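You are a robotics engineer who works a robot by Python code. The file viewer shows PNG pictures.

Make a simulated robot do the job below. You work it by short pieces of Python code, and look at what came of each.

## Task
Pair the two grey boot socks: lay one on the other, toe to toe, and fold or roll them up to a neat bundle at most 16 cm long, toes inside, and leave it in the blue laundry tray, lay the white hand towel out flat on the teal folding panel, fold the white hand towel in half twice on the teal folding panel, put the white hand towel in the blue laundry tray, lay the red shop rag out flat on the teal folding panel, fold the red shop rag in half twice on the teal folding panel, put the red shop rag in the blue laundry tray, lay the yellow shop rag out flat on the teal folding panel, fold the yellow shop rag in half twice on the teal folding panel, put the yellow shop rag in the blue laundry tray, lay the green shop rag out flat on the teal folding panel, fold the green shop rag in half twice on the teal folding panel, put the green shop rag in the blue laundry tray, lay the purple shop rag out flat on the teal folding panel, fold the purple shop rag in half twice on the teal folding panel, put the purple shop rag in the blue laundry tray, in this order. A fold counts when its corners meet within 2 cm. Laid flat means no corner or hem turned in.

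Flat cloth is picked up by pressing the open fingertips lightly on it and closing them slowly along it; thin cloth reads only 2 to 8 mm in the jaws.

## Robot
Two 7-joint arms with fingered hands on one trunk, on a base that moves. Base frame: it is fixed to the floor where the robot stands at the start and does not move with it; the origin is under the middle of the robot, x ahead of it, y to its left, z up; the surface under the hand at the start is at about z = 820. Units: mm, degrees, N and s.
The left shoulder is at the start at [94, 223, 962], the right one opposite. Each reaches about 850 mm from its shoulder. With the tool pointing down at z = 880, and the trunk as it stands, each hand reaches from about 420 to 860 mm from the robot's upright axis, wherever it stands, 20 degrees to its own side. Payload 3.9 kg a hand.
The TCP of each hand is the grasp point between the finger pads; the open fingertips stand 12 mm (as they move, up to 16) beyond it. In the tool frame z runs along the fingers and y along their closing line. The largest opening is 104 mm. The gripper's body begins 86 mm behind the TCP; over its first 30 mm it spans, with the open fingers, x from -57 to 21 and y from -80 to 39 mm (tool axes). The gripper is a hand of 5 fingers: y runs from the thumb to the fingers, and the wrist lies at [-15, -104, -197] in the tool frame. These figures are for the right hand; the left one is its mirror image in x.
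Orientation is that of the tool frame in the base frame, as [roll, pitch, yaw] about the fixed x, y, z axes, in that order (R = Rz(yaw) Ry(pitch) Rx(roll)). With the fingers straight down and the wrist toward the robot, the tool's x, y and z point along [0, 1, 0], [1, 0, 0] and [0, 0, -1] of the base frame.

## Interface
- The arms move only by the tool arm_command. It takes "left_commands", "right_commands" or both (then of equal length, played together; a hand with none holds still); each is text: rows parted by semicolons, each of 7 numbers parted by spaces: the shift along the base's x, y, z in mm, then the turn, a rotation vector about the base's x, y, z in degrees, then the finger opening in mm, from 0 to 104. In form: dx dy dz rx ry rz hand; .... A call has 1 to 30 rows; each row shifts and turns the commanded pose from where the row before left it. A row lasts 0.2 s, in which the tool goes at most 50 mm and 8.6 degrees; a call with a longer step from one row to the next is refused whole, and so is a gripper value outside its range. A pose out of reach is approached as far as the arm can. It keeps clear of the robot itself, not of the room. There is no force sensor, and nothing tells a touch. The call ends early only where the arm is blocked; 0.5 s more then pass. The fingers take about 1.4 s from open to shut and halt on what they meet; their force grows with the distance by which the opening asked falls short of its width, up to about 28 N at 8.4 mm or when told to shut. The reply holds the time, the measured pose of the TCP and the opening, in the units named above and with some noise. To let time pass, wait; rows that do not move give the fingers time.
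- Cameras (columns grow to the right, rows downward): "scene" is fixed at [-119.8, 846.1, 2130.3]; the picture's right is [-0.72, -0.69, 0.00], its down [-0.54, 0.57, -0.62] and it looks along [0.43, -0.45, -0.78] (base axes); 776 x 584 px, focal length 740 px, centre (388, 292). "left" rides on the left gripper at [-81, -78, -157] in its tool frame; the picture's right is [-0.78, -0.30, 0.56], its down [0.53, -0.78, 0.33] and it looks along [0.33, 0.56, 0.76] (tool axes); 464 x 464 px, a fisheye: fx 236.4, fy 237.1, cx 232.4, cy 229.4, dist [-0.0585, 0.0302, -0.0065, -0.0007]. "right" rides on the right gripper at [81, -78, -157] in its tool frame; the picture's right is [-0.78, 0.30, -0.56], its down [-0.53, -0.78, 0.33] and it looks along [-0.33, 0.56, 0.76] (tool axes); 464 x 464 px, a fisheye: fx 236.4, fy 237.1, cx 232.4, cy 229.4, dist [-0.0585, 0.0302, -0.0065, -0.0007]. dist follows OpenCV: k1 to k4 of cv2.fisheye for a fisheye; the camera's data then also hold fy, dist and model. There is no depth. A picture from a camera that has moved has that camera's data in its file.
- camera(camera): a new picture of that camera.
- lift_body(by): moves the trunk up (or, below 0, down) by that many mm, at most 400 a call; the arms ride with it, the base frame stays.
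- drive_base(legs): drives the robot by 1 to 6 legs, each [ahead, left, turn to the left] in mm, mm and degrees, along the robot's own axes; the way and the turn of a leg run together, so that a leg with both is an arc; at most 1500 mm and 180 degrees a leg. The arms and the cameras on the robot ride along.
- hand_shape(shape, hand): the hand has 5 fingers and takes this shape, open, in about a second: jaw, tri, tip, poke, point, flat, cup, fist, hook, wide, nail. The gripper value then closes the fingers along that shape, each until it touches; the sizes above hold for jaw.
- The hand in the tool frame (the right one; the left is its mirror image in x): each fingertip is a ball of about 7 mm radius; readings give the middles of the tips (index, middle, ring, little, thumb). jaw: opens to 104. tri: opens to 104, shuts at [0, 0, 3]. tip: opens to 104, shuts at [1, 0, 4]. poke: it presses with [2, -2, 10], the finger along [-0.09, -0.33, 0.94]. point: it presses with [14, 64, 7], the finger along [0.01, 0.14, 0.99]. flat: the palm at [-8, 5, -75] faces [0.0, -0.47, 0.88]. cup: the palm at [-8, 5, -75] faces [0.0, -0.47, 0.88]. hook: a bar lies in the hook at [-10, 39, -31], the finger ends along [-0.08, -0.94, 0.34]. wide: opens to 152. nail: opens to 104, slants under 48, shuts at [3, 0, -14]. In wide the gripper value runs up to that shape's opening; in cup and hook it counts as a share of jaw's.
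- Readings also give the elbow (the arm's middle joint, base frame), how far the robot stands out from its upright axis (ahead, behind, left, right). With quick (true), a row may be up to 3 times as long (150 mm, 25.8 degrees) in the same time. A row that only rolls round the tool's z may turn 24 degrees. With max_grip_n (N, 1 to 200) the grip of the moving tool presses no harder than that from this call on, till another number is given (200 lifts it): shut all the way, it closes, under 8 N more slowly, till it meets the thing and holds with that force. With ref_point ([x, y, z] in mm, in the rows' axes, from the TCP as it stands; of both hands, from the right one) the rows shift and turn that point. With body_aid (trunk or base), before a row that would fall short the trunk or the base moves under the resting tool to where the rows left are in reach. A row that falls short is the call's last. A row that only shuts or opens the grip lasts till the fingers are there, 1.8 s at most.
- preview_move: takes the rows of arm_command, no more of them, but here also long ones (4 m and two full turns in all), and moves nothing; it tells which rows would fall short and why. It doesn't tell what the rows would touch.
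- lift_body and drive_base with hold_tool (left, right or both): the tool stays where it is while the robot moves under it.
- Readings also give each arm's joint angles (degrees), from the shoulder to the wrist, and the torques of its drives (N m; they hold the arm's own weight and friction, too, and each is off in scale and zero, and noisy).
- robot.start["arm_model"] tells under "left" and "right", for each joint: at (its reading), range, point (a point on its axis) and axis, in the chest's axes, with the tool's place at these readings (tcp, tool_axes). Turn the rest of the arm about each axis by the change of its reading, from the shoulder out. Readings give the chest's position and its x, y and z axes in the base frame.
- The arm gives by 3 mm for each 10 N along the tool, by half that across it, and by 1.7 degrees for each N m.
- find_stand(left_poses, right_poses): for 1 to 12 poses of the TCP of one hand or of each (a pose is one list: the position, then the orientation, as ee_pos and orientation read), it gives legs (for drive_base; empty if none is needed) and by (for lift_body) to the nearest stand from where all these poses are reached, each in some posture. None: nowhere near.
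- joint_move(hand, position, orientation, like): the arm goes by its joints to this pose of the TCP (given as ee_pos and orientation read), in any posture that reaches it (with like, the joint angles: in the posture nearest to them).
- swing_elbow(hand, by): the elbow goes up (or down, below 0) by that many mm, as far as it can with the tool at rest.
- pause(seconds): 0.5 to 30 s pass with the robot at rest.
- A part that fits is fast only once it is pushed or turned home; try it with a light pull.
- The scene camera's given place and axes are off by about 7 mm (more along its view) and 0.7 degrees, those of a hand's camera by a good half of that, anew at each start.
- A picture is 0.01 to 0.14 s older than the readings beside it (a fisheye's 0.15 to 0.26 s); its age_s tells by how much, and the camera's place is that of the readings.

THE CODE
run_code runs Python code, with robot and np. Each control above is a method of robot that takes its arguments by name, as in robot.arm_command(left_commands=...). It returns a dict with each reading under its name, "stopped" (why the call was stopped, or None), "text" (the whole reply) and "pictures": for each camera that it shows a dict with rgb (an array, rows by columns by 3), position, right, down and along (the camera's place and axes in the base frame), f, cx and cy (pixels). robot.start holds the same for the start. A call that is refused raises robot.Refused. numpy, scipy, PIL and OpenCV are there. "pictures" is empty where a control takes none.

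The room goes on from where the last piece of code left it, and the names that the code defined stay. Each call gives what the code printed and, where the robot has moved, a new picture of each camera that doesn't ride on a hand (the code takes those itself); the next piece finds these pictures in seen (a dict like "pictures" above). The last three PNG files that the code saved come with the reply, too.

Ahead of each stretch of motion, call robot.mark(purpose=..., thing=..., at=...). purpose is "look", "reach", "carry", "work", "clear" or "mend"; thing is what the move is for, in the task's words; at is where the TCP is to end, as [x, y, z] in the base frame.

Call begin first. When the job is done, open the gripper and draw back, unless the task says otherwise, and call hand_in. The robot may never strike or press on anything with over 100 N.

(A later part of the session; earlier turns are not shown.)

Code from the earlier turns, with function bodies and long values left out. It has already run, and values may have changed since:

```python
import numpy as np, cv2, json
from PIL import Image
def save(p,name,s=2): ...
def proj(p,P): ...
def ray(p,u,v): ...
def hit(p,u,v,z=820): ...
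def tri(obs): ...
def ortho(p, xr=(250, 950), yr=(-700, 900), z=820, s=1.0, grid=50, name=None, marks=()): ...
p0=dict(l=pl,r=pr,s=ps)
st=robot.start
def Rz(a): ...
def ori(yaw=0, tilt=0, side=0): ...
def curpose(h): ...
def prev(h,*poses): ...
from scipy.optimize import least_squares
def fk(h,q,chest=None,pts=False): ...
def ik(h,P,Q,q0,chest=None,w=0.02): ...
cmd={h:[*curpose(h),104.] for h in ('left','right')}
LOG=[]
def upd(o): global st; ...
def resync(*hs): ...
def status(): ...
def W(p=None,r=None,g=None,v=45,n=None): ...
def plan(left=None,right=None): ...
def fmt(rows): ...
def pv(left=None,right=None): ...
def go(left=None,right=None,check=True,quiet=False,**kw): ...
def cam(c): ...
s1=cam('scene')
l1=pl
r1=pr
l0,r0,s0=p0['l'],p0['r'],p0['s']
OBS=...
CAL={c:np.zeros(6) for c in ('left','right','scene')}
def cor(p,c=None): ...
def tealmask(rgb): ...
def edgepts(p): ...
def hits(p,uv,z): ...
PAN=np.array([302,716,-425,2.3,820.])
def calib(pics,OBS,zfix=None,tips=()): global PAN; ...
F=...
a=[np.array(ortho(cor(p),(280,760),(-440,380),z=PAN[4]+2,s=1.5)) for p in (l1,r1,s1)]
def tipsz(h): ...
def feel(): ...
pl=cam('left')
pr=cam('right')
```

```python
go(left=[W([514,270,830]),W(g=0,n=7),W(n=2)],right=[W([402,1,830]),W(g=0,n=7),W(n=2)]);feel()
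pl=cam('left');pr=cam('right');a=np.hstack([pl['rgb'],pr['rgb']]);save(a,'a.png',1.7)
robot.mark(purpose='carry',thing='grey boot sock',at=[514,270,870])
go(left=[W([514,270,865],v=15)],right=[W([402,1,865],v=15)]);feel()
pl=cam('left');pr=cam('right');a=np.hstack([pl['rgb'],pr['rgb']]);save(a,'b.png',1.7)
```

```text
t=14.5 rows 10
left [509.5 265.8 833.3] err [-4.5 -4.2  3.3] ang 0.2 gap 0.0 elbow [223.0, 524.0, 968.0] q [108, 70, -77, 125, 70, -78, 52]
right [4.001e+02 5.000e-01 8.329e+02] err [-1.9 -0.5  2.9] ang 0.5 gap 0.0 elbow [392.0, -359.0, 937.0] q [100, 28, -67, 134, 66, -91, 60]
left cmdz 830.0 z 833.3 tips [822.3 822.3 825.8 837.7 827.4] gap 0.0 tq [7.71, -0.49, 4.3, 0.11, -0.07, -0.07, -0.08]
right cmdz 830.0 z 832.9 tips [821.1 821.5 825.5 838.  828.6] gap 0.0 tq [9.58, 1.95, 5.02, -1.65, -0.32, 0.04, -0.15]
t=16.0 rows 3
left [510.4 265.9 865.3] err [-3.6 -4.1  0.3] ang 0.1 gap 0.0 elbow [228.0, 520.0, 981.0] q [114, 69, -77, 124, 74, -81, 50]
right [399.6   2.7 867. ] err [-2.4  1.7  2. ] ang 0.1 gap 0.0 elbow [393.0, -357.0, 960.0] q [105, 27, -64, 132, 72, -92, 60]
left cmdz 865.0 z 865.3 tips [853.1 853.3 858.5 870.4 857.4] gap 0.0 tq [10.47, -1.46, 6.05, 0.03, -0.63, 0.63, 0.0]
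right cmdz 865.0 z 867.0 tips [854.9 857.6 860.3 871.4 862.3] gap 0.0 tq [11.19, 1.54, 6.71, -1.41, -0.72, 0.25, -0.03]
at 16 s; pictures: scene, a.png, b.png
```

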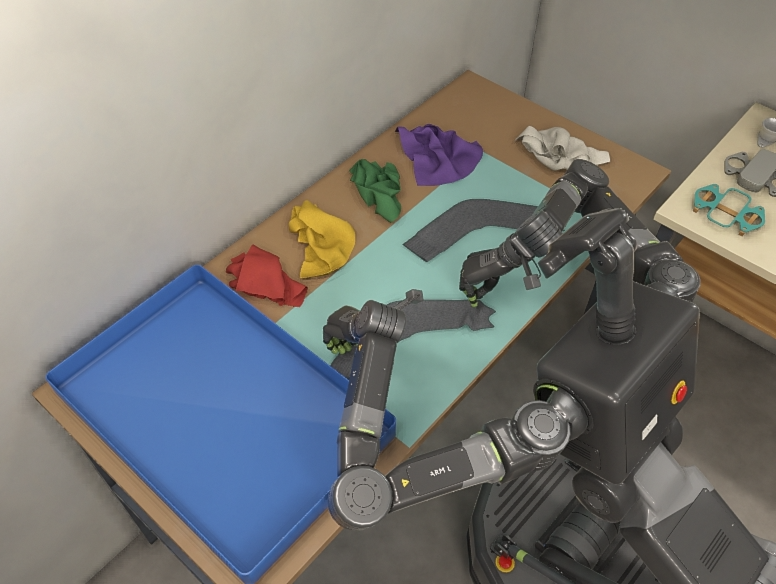

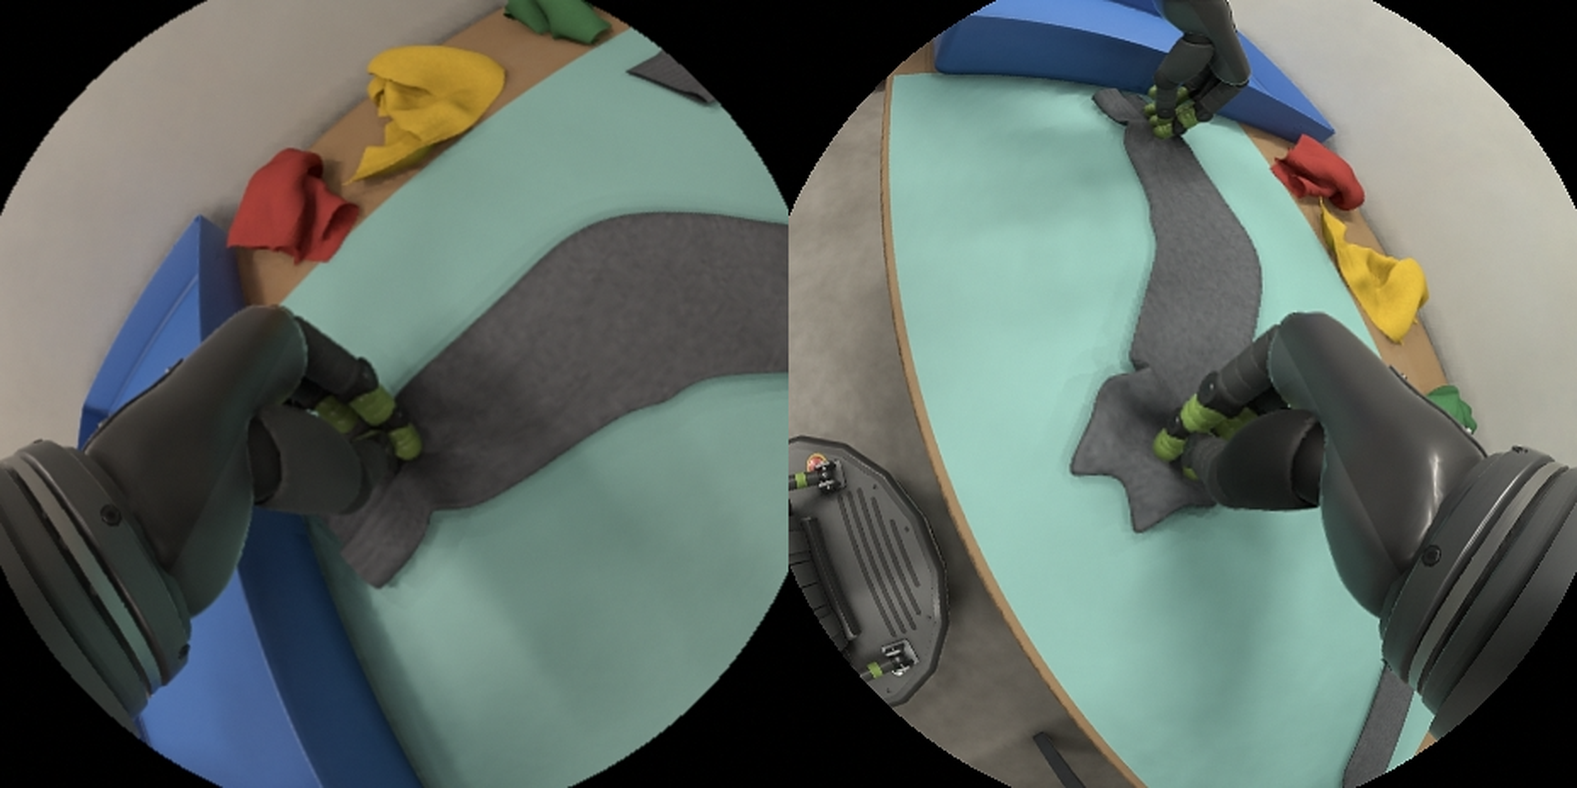

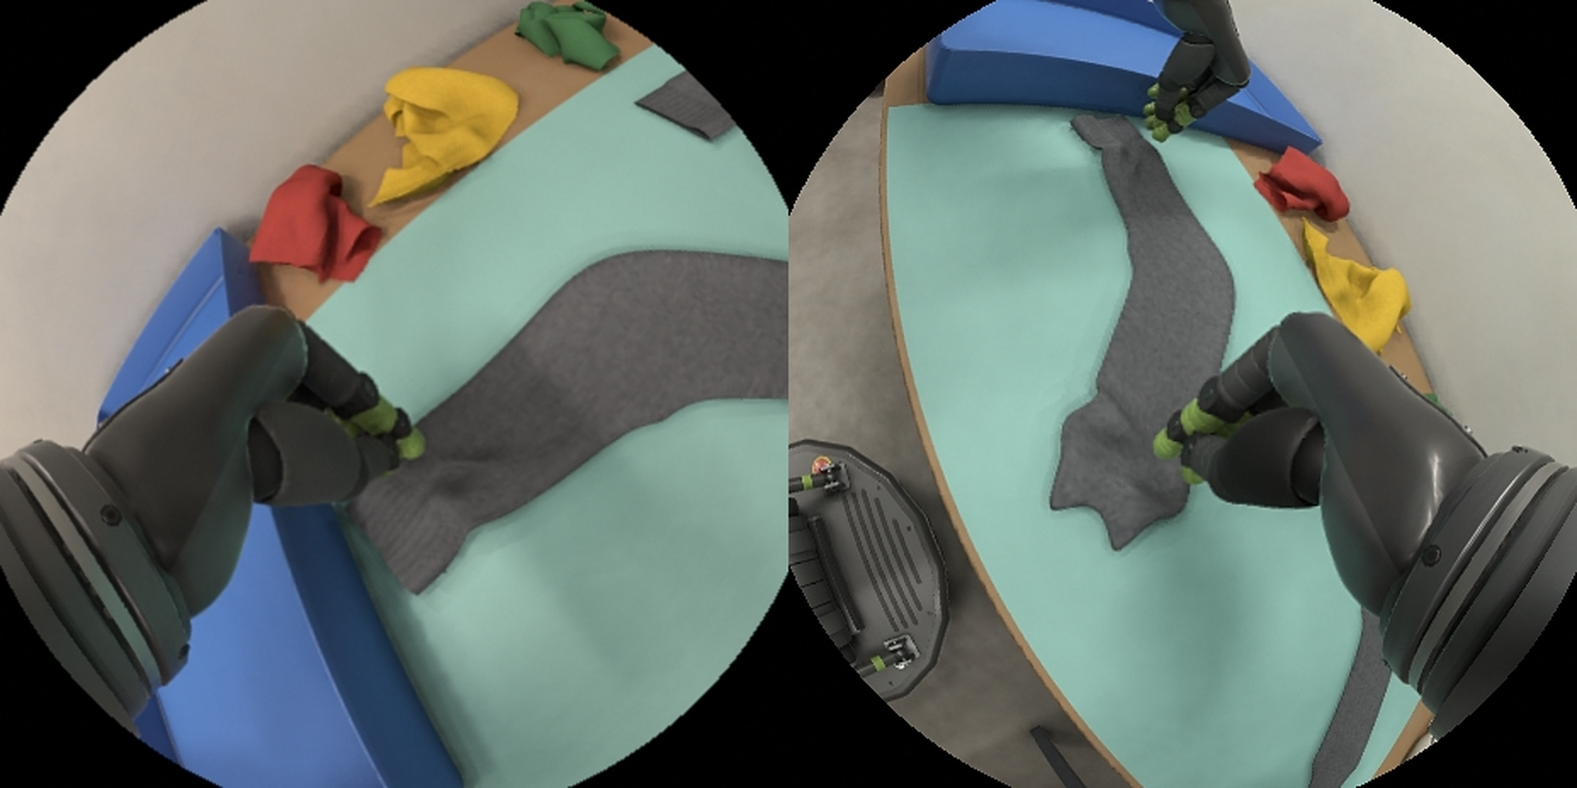

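```python
print(st['left_fingertips'],st['right_fingertips'])
def crop(p,P,half=60,s=6):
    u,v=proj(cor(p),P);u=int(np.clip(u,half,p['rgb'].shape[1]-half));v=int(np.clip(v,half,p['rgb'].shape[0]-half))
    c=p['rgb'][v-half:v+half,u-half:u+half];return cv2.resize(c,None,fx=s,fy=s,interpolation=cv2.INTER_CUBIC)
def bright(a,g=.65): return (255*(a/255.)**g).astype(np.uint8)
a=np.hstack([crop(LOG[-4],[510,266,825]),crop(LOG[-3],[400,0,825])]);b=np.hstack([crop(LOG[-3],[510,266,825],30,12),crop(LOG[-1],[400,0,825])])
Image.fromarray(bright(np.vstack([a,b]))).save('a.png')
a=[np.array(ortho(cor(p),(300,680),(-120,380),z=823,s=1.6)) for p in (pl,pr)]
Image.fromarray(np.hstack(a)).save('b.png')
```

```text
[[-6.3, 4.7, 5.2], [11.5, 2.6, 5.0], [27.3, 4.1, -0.2], [42.8, 5.0, -12.1], [0.8, 5.5, 0.9]] [[6.6, 5.5, 5.1], [-10.7, 0.4, 2.4], [-26.9, 4.7, -0.3], [-43.0, 4.9, -11.4], [-0.7, 9.9, -2.3]]
at 16 s; pictures: a.png, b.png
```

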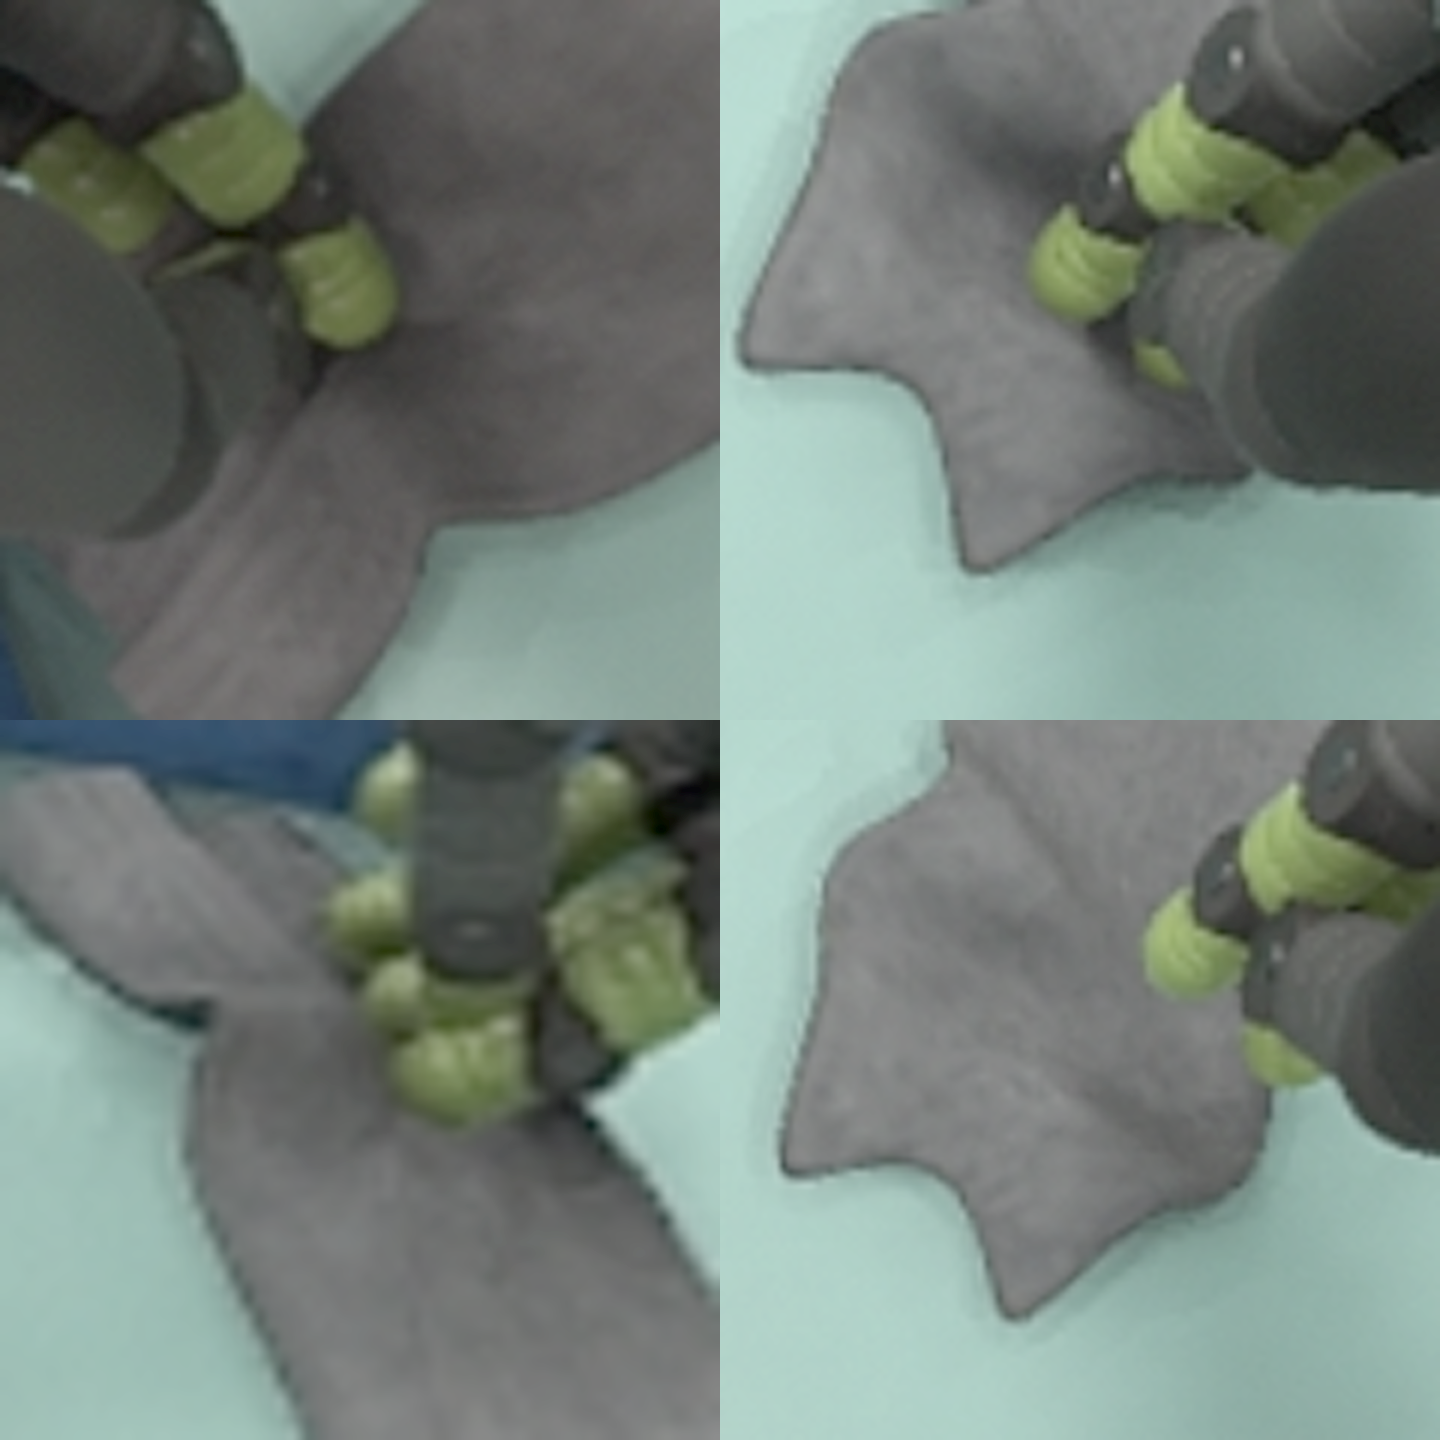

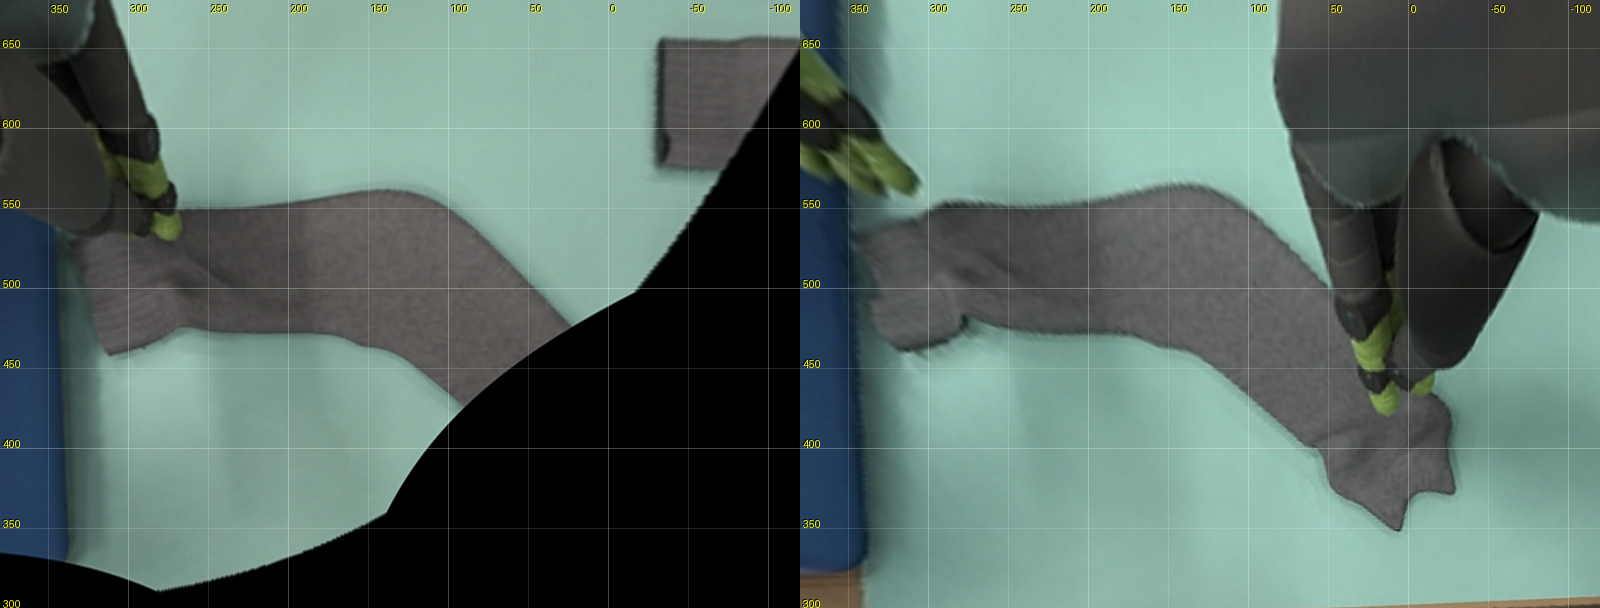

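```python
cmd['left'][0]=cmd['left'][0]+[-3,-4,0];cmd['right'][0]=cmd['right'][0]+[-2,1.5,0]
robot.mark(purpose='mend',thing='grey boot sock',at=[513,268,830])
go(left=[W([513,268,848],ori(-5,-2),56,n=4),W([513,268,830],v=10)],right=[W([406,26,848],ori(43,-2),66,n=4),W([406,26,830],v=10)],max_grip_n=12);feel()
def both(name=None,s=1.7):
    global pl,pr
    pl=cam('left');pr=cam('right');a=np.hstack([pl['rgb'],pr['rgb']])
    if name: save(bright(a,.85),name,s)
def tipsT(): print(st['left_fingertips'],st['right_fingertips'])
def closeups(half=60,s=6): return bright(np.hstack([crop(pl,st['left_ee_pos'],half,s),crop(pr,st['right_ee_pos'],half,s)]))
tipsT();both();A=[closeups(70,4)]
go(left=[W(g=28,n=4)],right=[W(g=30,n=4)],quiet=True);feel();tipsT();both();A.append(closeups(70,4))
Image.fromarray(np.vstack(A)).save('a.png');both('b.png')
```

```text
t=18.1 rows 6
left [513.8 268.4 833.1] err [0.8 0.4 3.1] ang 0.3 gap 54.9 elbow [228.0, 522.0, 974.0] q [110, 69, -79, 123, 72, -78, 50]
right [406.   25.3 833.3] err [ 0.  -0.7  3.3] ang 0.6 gap 64.0 elbow [399.0, -338.0, 939.0] q [101, 23, -69, 129, 67, -90, 58]
left cmdz 830.0 z 833.1 tips [821.2 821.3 824.9 837.  824.5] gap 54.9 tq [9.1, -1.58, 5.66, -0.03, -0.45, 0.55, 0.02]
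right cmdz 830.0 z 833.3 tips [821.2 822.7 823.8 837.3 823.5] gap 64.0 tq [9.73, 0.72, 4.54, -0.64, -0.33, 0.1, 0.05]
[[-5.4, 34.7, 3.9], [11.1, 35.1, 3.7], [26.8, 34.7, 0.1], [42.9, 37.0, -12.1], [0.4, -36.2, 2.7]] [[6.2, 40.2, 4.1], [-11.2, 39.4, 2.7], [-28.4, 40.2, 1.6], [-42.6, 40.7, -11.9], [-0.4, -39.7, 3.8]]
left cmdz 830.0 z 832.6 tips [821.9 822.2 824.8 837.2 825.8] gap 22.3 tq [11.0, -0.86, 6.48, -0.12, -0.57, 0.57, 0.07]
right cmdz 830.0 z 832.7 tips [823.3 823.1 824.2 837.4 826.3] gap 26.5 tq [10.96, 0.72, 5.73, -0.64, -0.05, -0.08, -0.09]
[[-6.3, 15.2, 3.2], [11.0, 16.2, 2.8], [26.9, 15.1, 0.2], [42.6, 17.5, -12.3], [-0.5, -9.4, 0.1]] [[5.9, 16.7, 1.9], [-11.7, 17.5, 2.1], [-27.2, 18.0, 1.0], [-42.3, 19.3, -12.2], [1.2, -10.2, -0.3]]
at 21 s; pictures: scene, a.png, b.png
```

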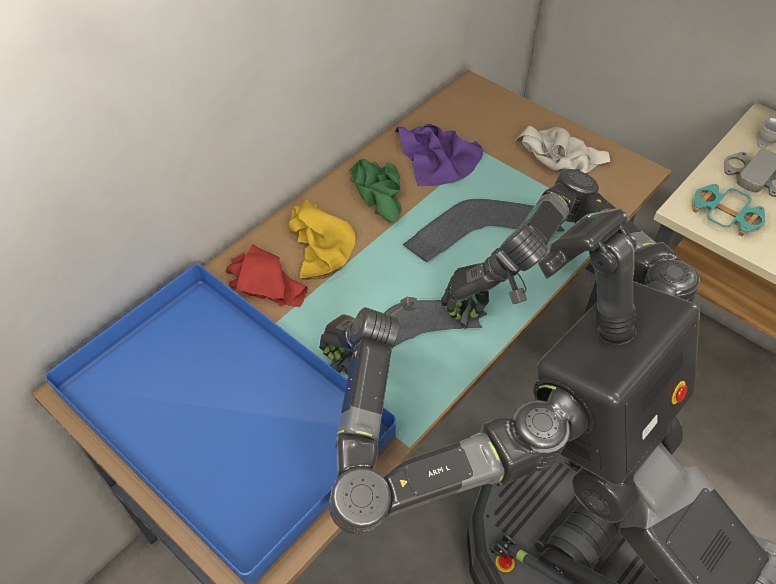

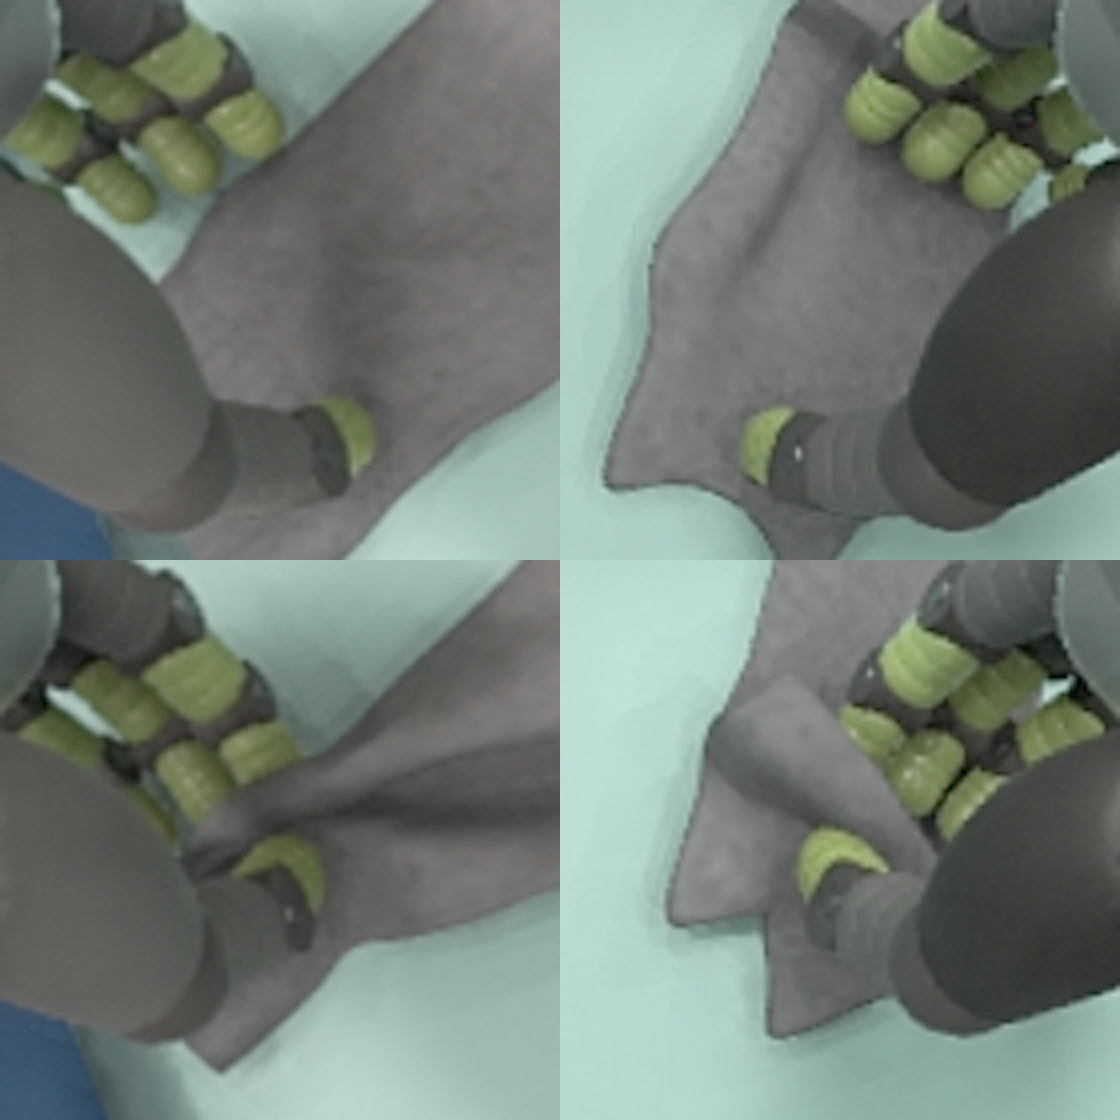

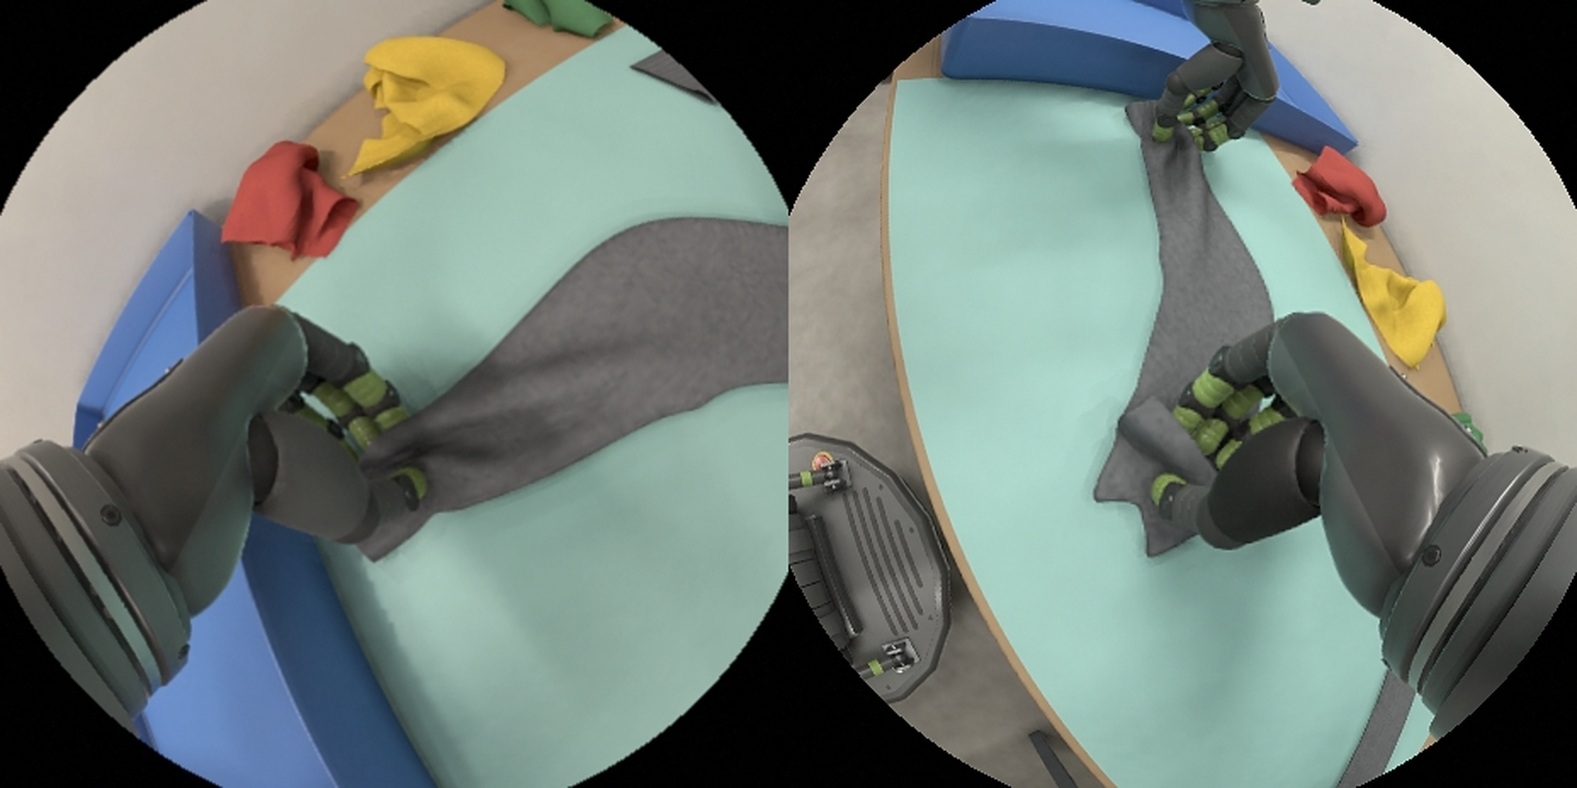

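```python
go(left=[W(None,ori(-5,2),0,n=4),W(n=2)],right=[W(None,ori(43,2),0,n=4),W(n=2)],quiet=True);feel();tipsT();both();A=[closeups(70,4)]
robot.mark(purpose='carry',thing='grey boot sock',at=[513,268,870])
go(left=[W([513,268,870],v=15)],right=[W([406,26,870],v=15)]);feel();tipsT();both('b.png');A.append(closeups(70,4))
Image.fromarray(np.vstack(A)).save('a.png')
```

```text
left cmdz 830.0 z 831.2 tips [821.6 822.1 824.  836.3 824.1] gap 13.9 tq [10.38, -0.25, 6.42, -0.23, -0.75, 0.43, -0.01]
right cmdz 830.0 z 833.6 tips [821.8 821.7 826.6 839.4 821.8] gap 0.1 tq [9.34, 1.55, 3.98, -0.38, 0.09, -0.32, -0.12]
[[-6.5, 10.7, 3.0], [11.3, 11.8, 2.5], [27.0, 8.6, 0.4], [43.6, 10.7, -11.8], [-1.4, -5.9, -0.1]] [[5.9, 6.4, 5.1], [-12.3, 4.8, 5.1], [-28.5, -0.4, 0.0], [-42.7, 2.1, -12.6], [-0.4, -9.2, 4.4]]
t=24.1 rows 3
left [513.3 269.2 873.2] err [0.3 1.2 3.2] ang 0.1 gap 7.8 elbow [222.0, 523.0, 982.0] q [113, 70, -75, 124, 74, -81, 50]
right [406.2  26.7 869.7] err [ 0.2  0.7 -0.3] ang 0.2 gap 0.1 elbow [404.0, -334.0, 957.0] q [104, 23, -65, 130, 69, -91, 58]
left cmdz 870.0 z 873.2 tips [863.  863.8 865.4 879.2 865. ] gap 7.8 tq [10.39, -0.54, 6.17, -0.71, -0.71, 0.59, -0.01]
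right cmdz 870.0 z 869.7 tips [857.2 857.7 862.7 875.4 858.1] gap 0.1 tq [11.44, 0.72, 6.71, -1.52, -0.67, 0.17, -0.1]
[[-6.3, 11.3, 3.6], [11.1, 10.5, 2.7], [27.1, 6.2, 1.0], [41.8, 8.0, -12.8], [-0.8, -6.0, 1.0]] [[7.2, 5.0, 5.7], [-11.3, 5.9, 5.2], [-28.5, -0.4, 0.0], [-42.7, 2.1, -12.6], [0.2, -7.6, 4.3]]
at 24 s; pictures: scene, b.png, a.png
```

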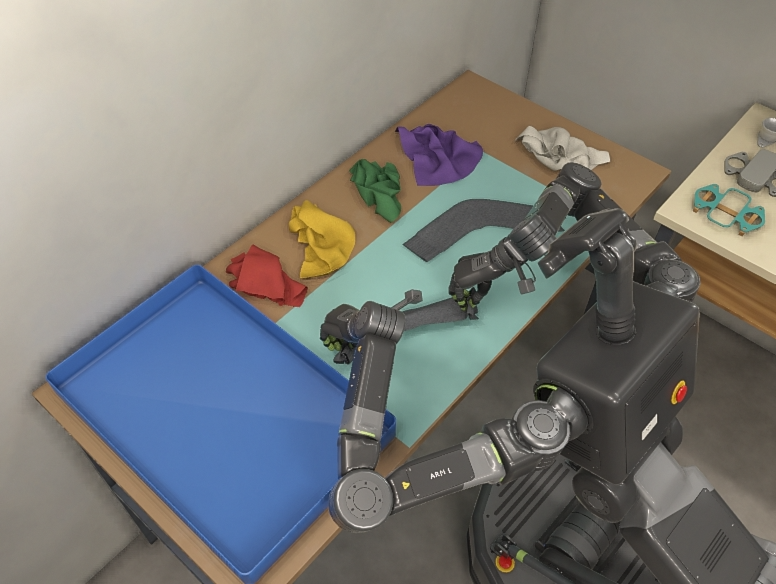

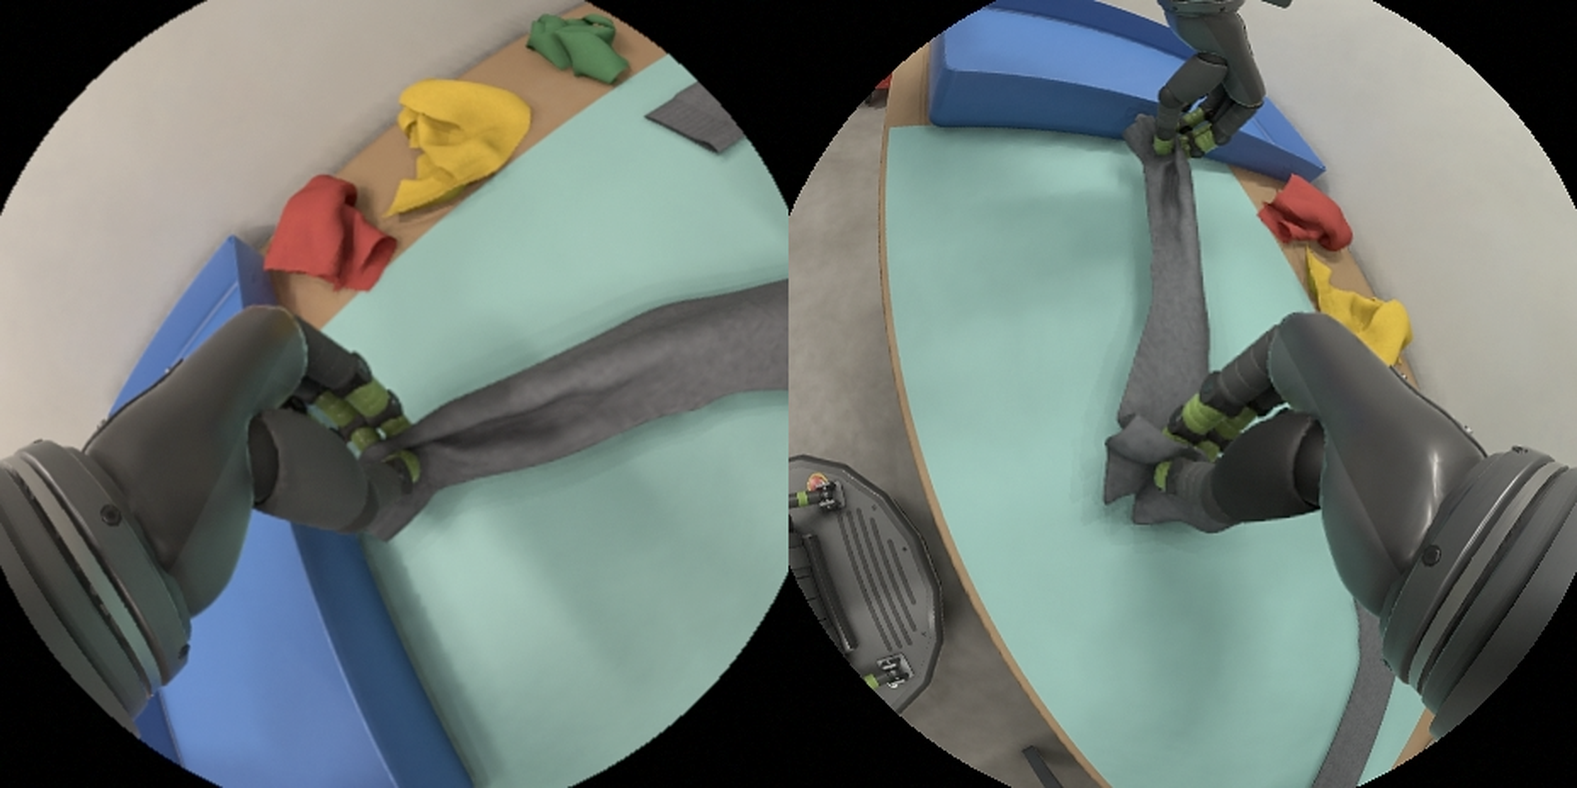

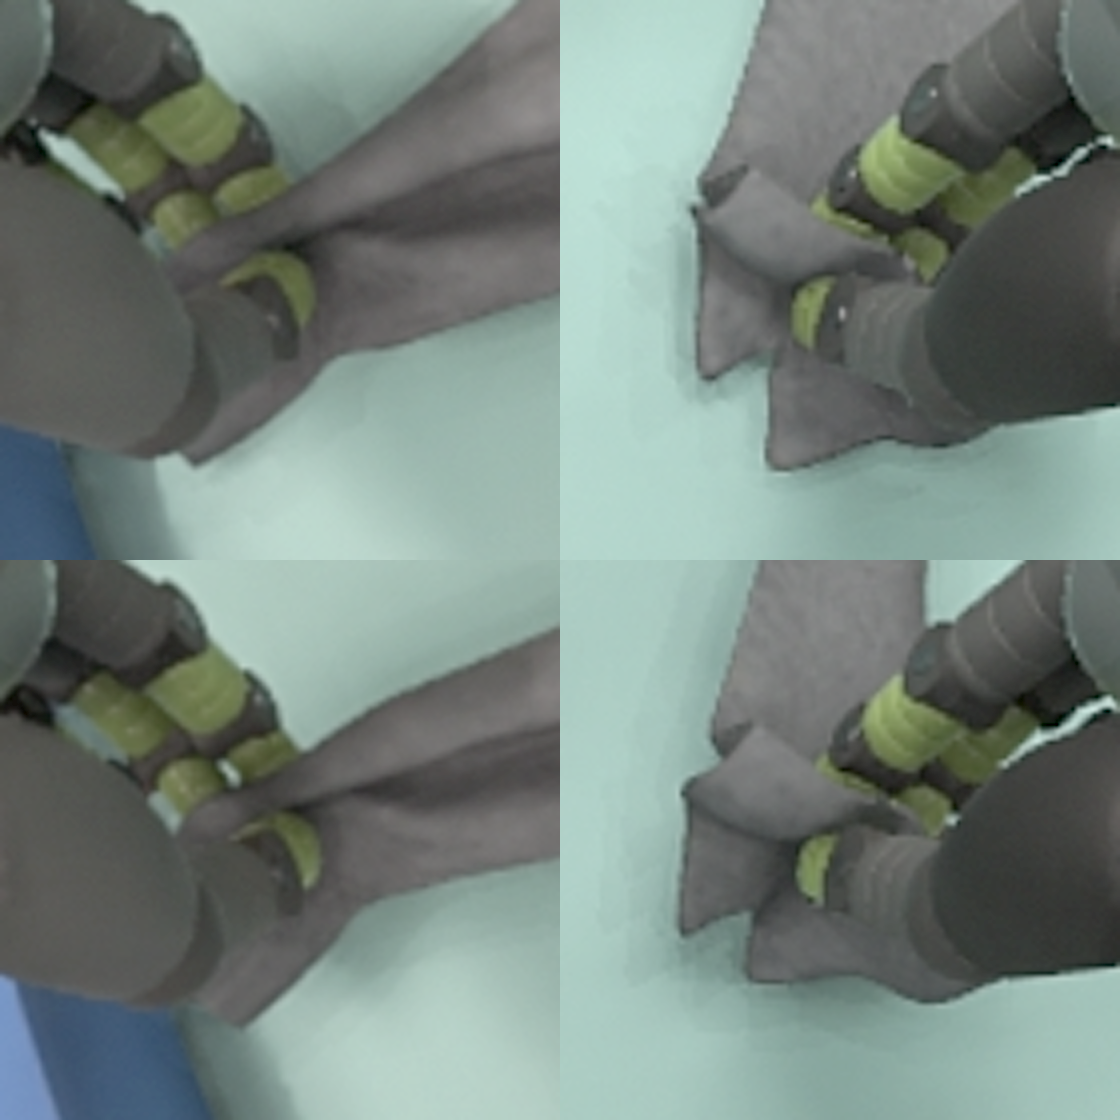

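```python
TL=np.array([614,-91.]);TR=np.array([496,-306.]);nh=np.array([.877,-.481])
def P3(xy,z): return [xy[0],xy[1],z]
robot.mark(purpose='carry',thing='grey boot sock',at=[614,-91,835])
go(left=[W([520,255,925],v=30),W(P3(TL+nh*70,935),ori(-12,2),v=40)],right=[W([418,22,925],v=30),W(P3(TR+nh*70,935),ori(33,2),v=40)])
both('b.png');ps=cam('scene')
ortho(cor(ps),(350,750),(-480,50),z=823,s=2,name='s.png')
```

```text
t=28.2 rows 13
left [ 675.7 -125.   934.1] err [ 0.3 -0.3 -0.9] ang 0.4 gap 5.5 elbow [404.0, 157.0, 1054.0] q [122, -8, -82, 50, 69, -77, 47]
right [ 557.5 -340.6  935.8] err [ 0.1 -0.9  0.8] ang 0.4 gap 0.1 elbow [246.0, -513.0, 951.0] q [97, 65, -44, 96, 91, -87, -3]
at 28 s; pictures: scene, b.png, s.png
```

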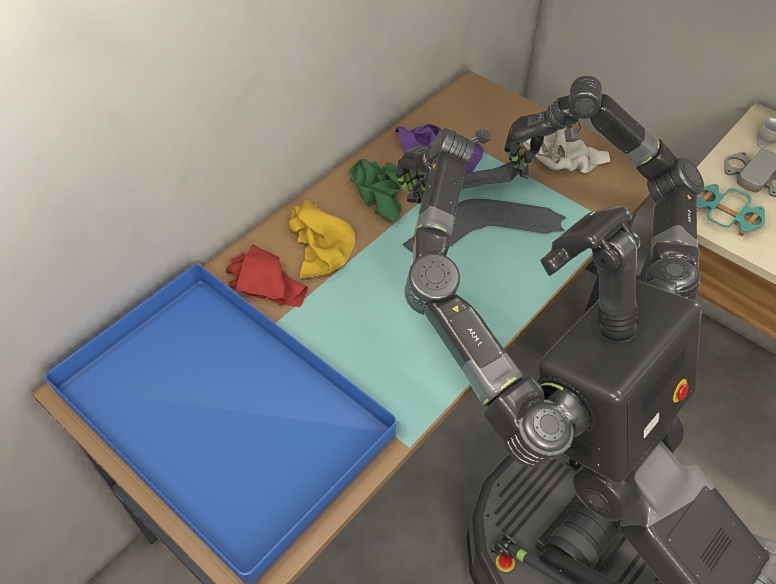

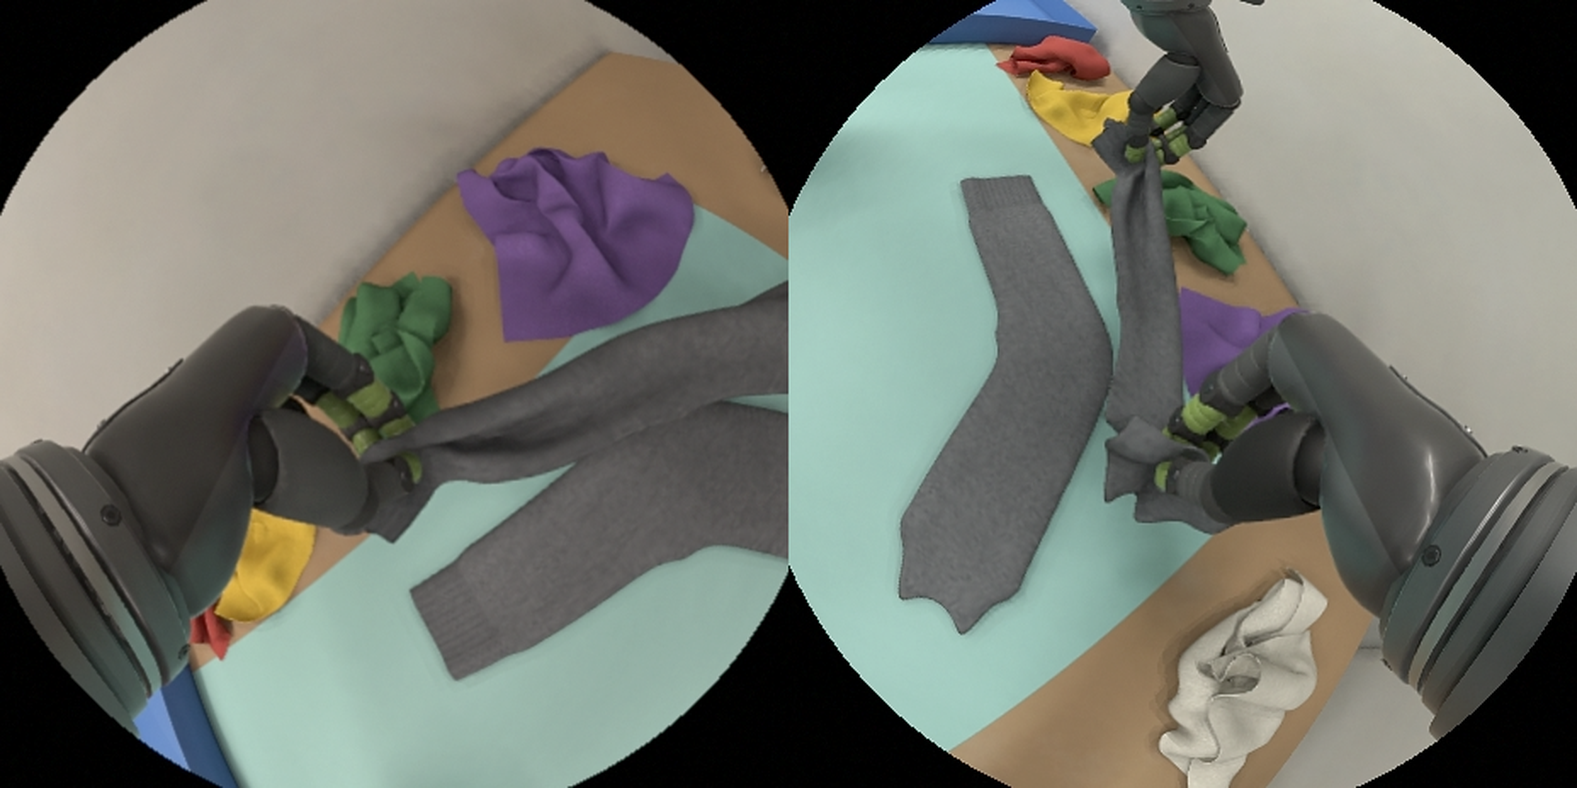

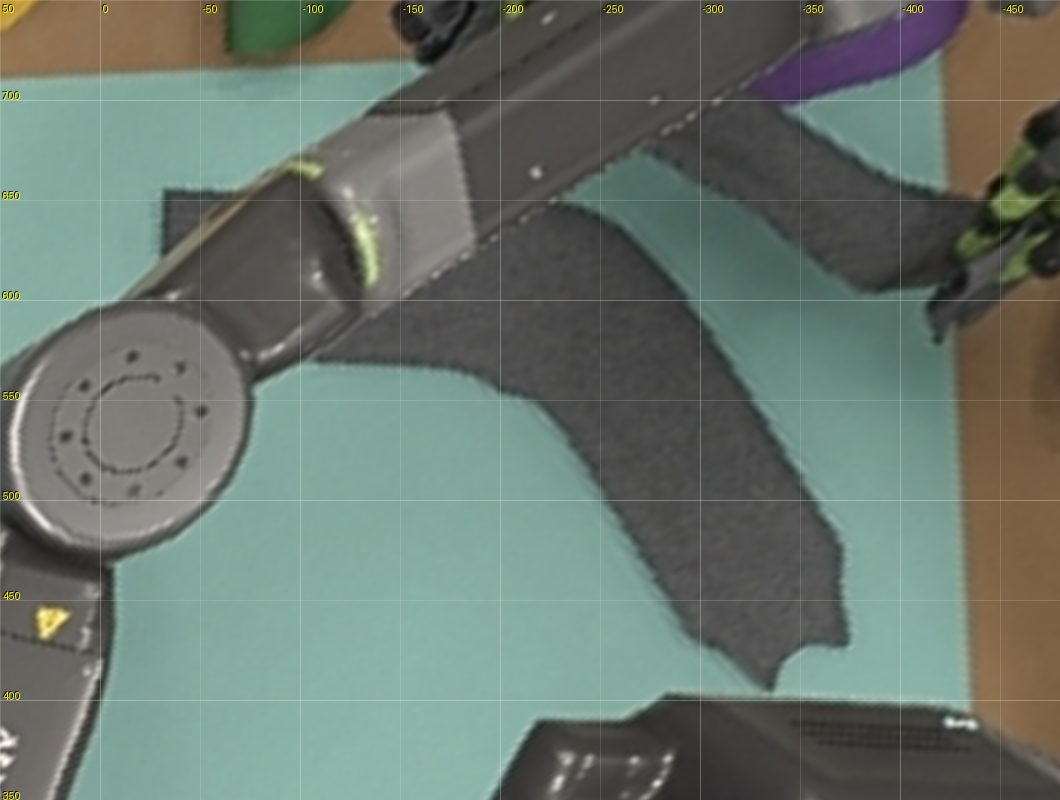

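```python
arc=[(72,902),(50,878),(22,856),(0,840)]
go(left=[W(P3(TL+nh*o,z),v=25) for o,z in arc],right=[W(P3(TR+nh*o,z),v=25) for o,z in arc])
both('b.png')
a=[np.array(ortho(cor(p),(350,720),(-420,30),z=825,s=1.8)) for p in (pl,pr)]
Image.fromarray(bright(np.hstack(a),.8)).save('a.png')
```

```text
t=31.1 rows 8
left [614.1 -91.  841.6] err [0.1 0.  1.6] ang 0.2 gap 5.5 elbow [419.0, 240.0, 1016.0] q [116, 6, -89, 83, 63, -77, 68]
right [ 496.6 -307.2  840. ] err [ 0.6 -1.2  0. ] ang 0.4 gap 0.1 elbow [170.0, -540.0, 942.0] q [81, 79, -47, 118, 90, -68, 6]
at 31 s; pictures: scene, b.png, a.png
```

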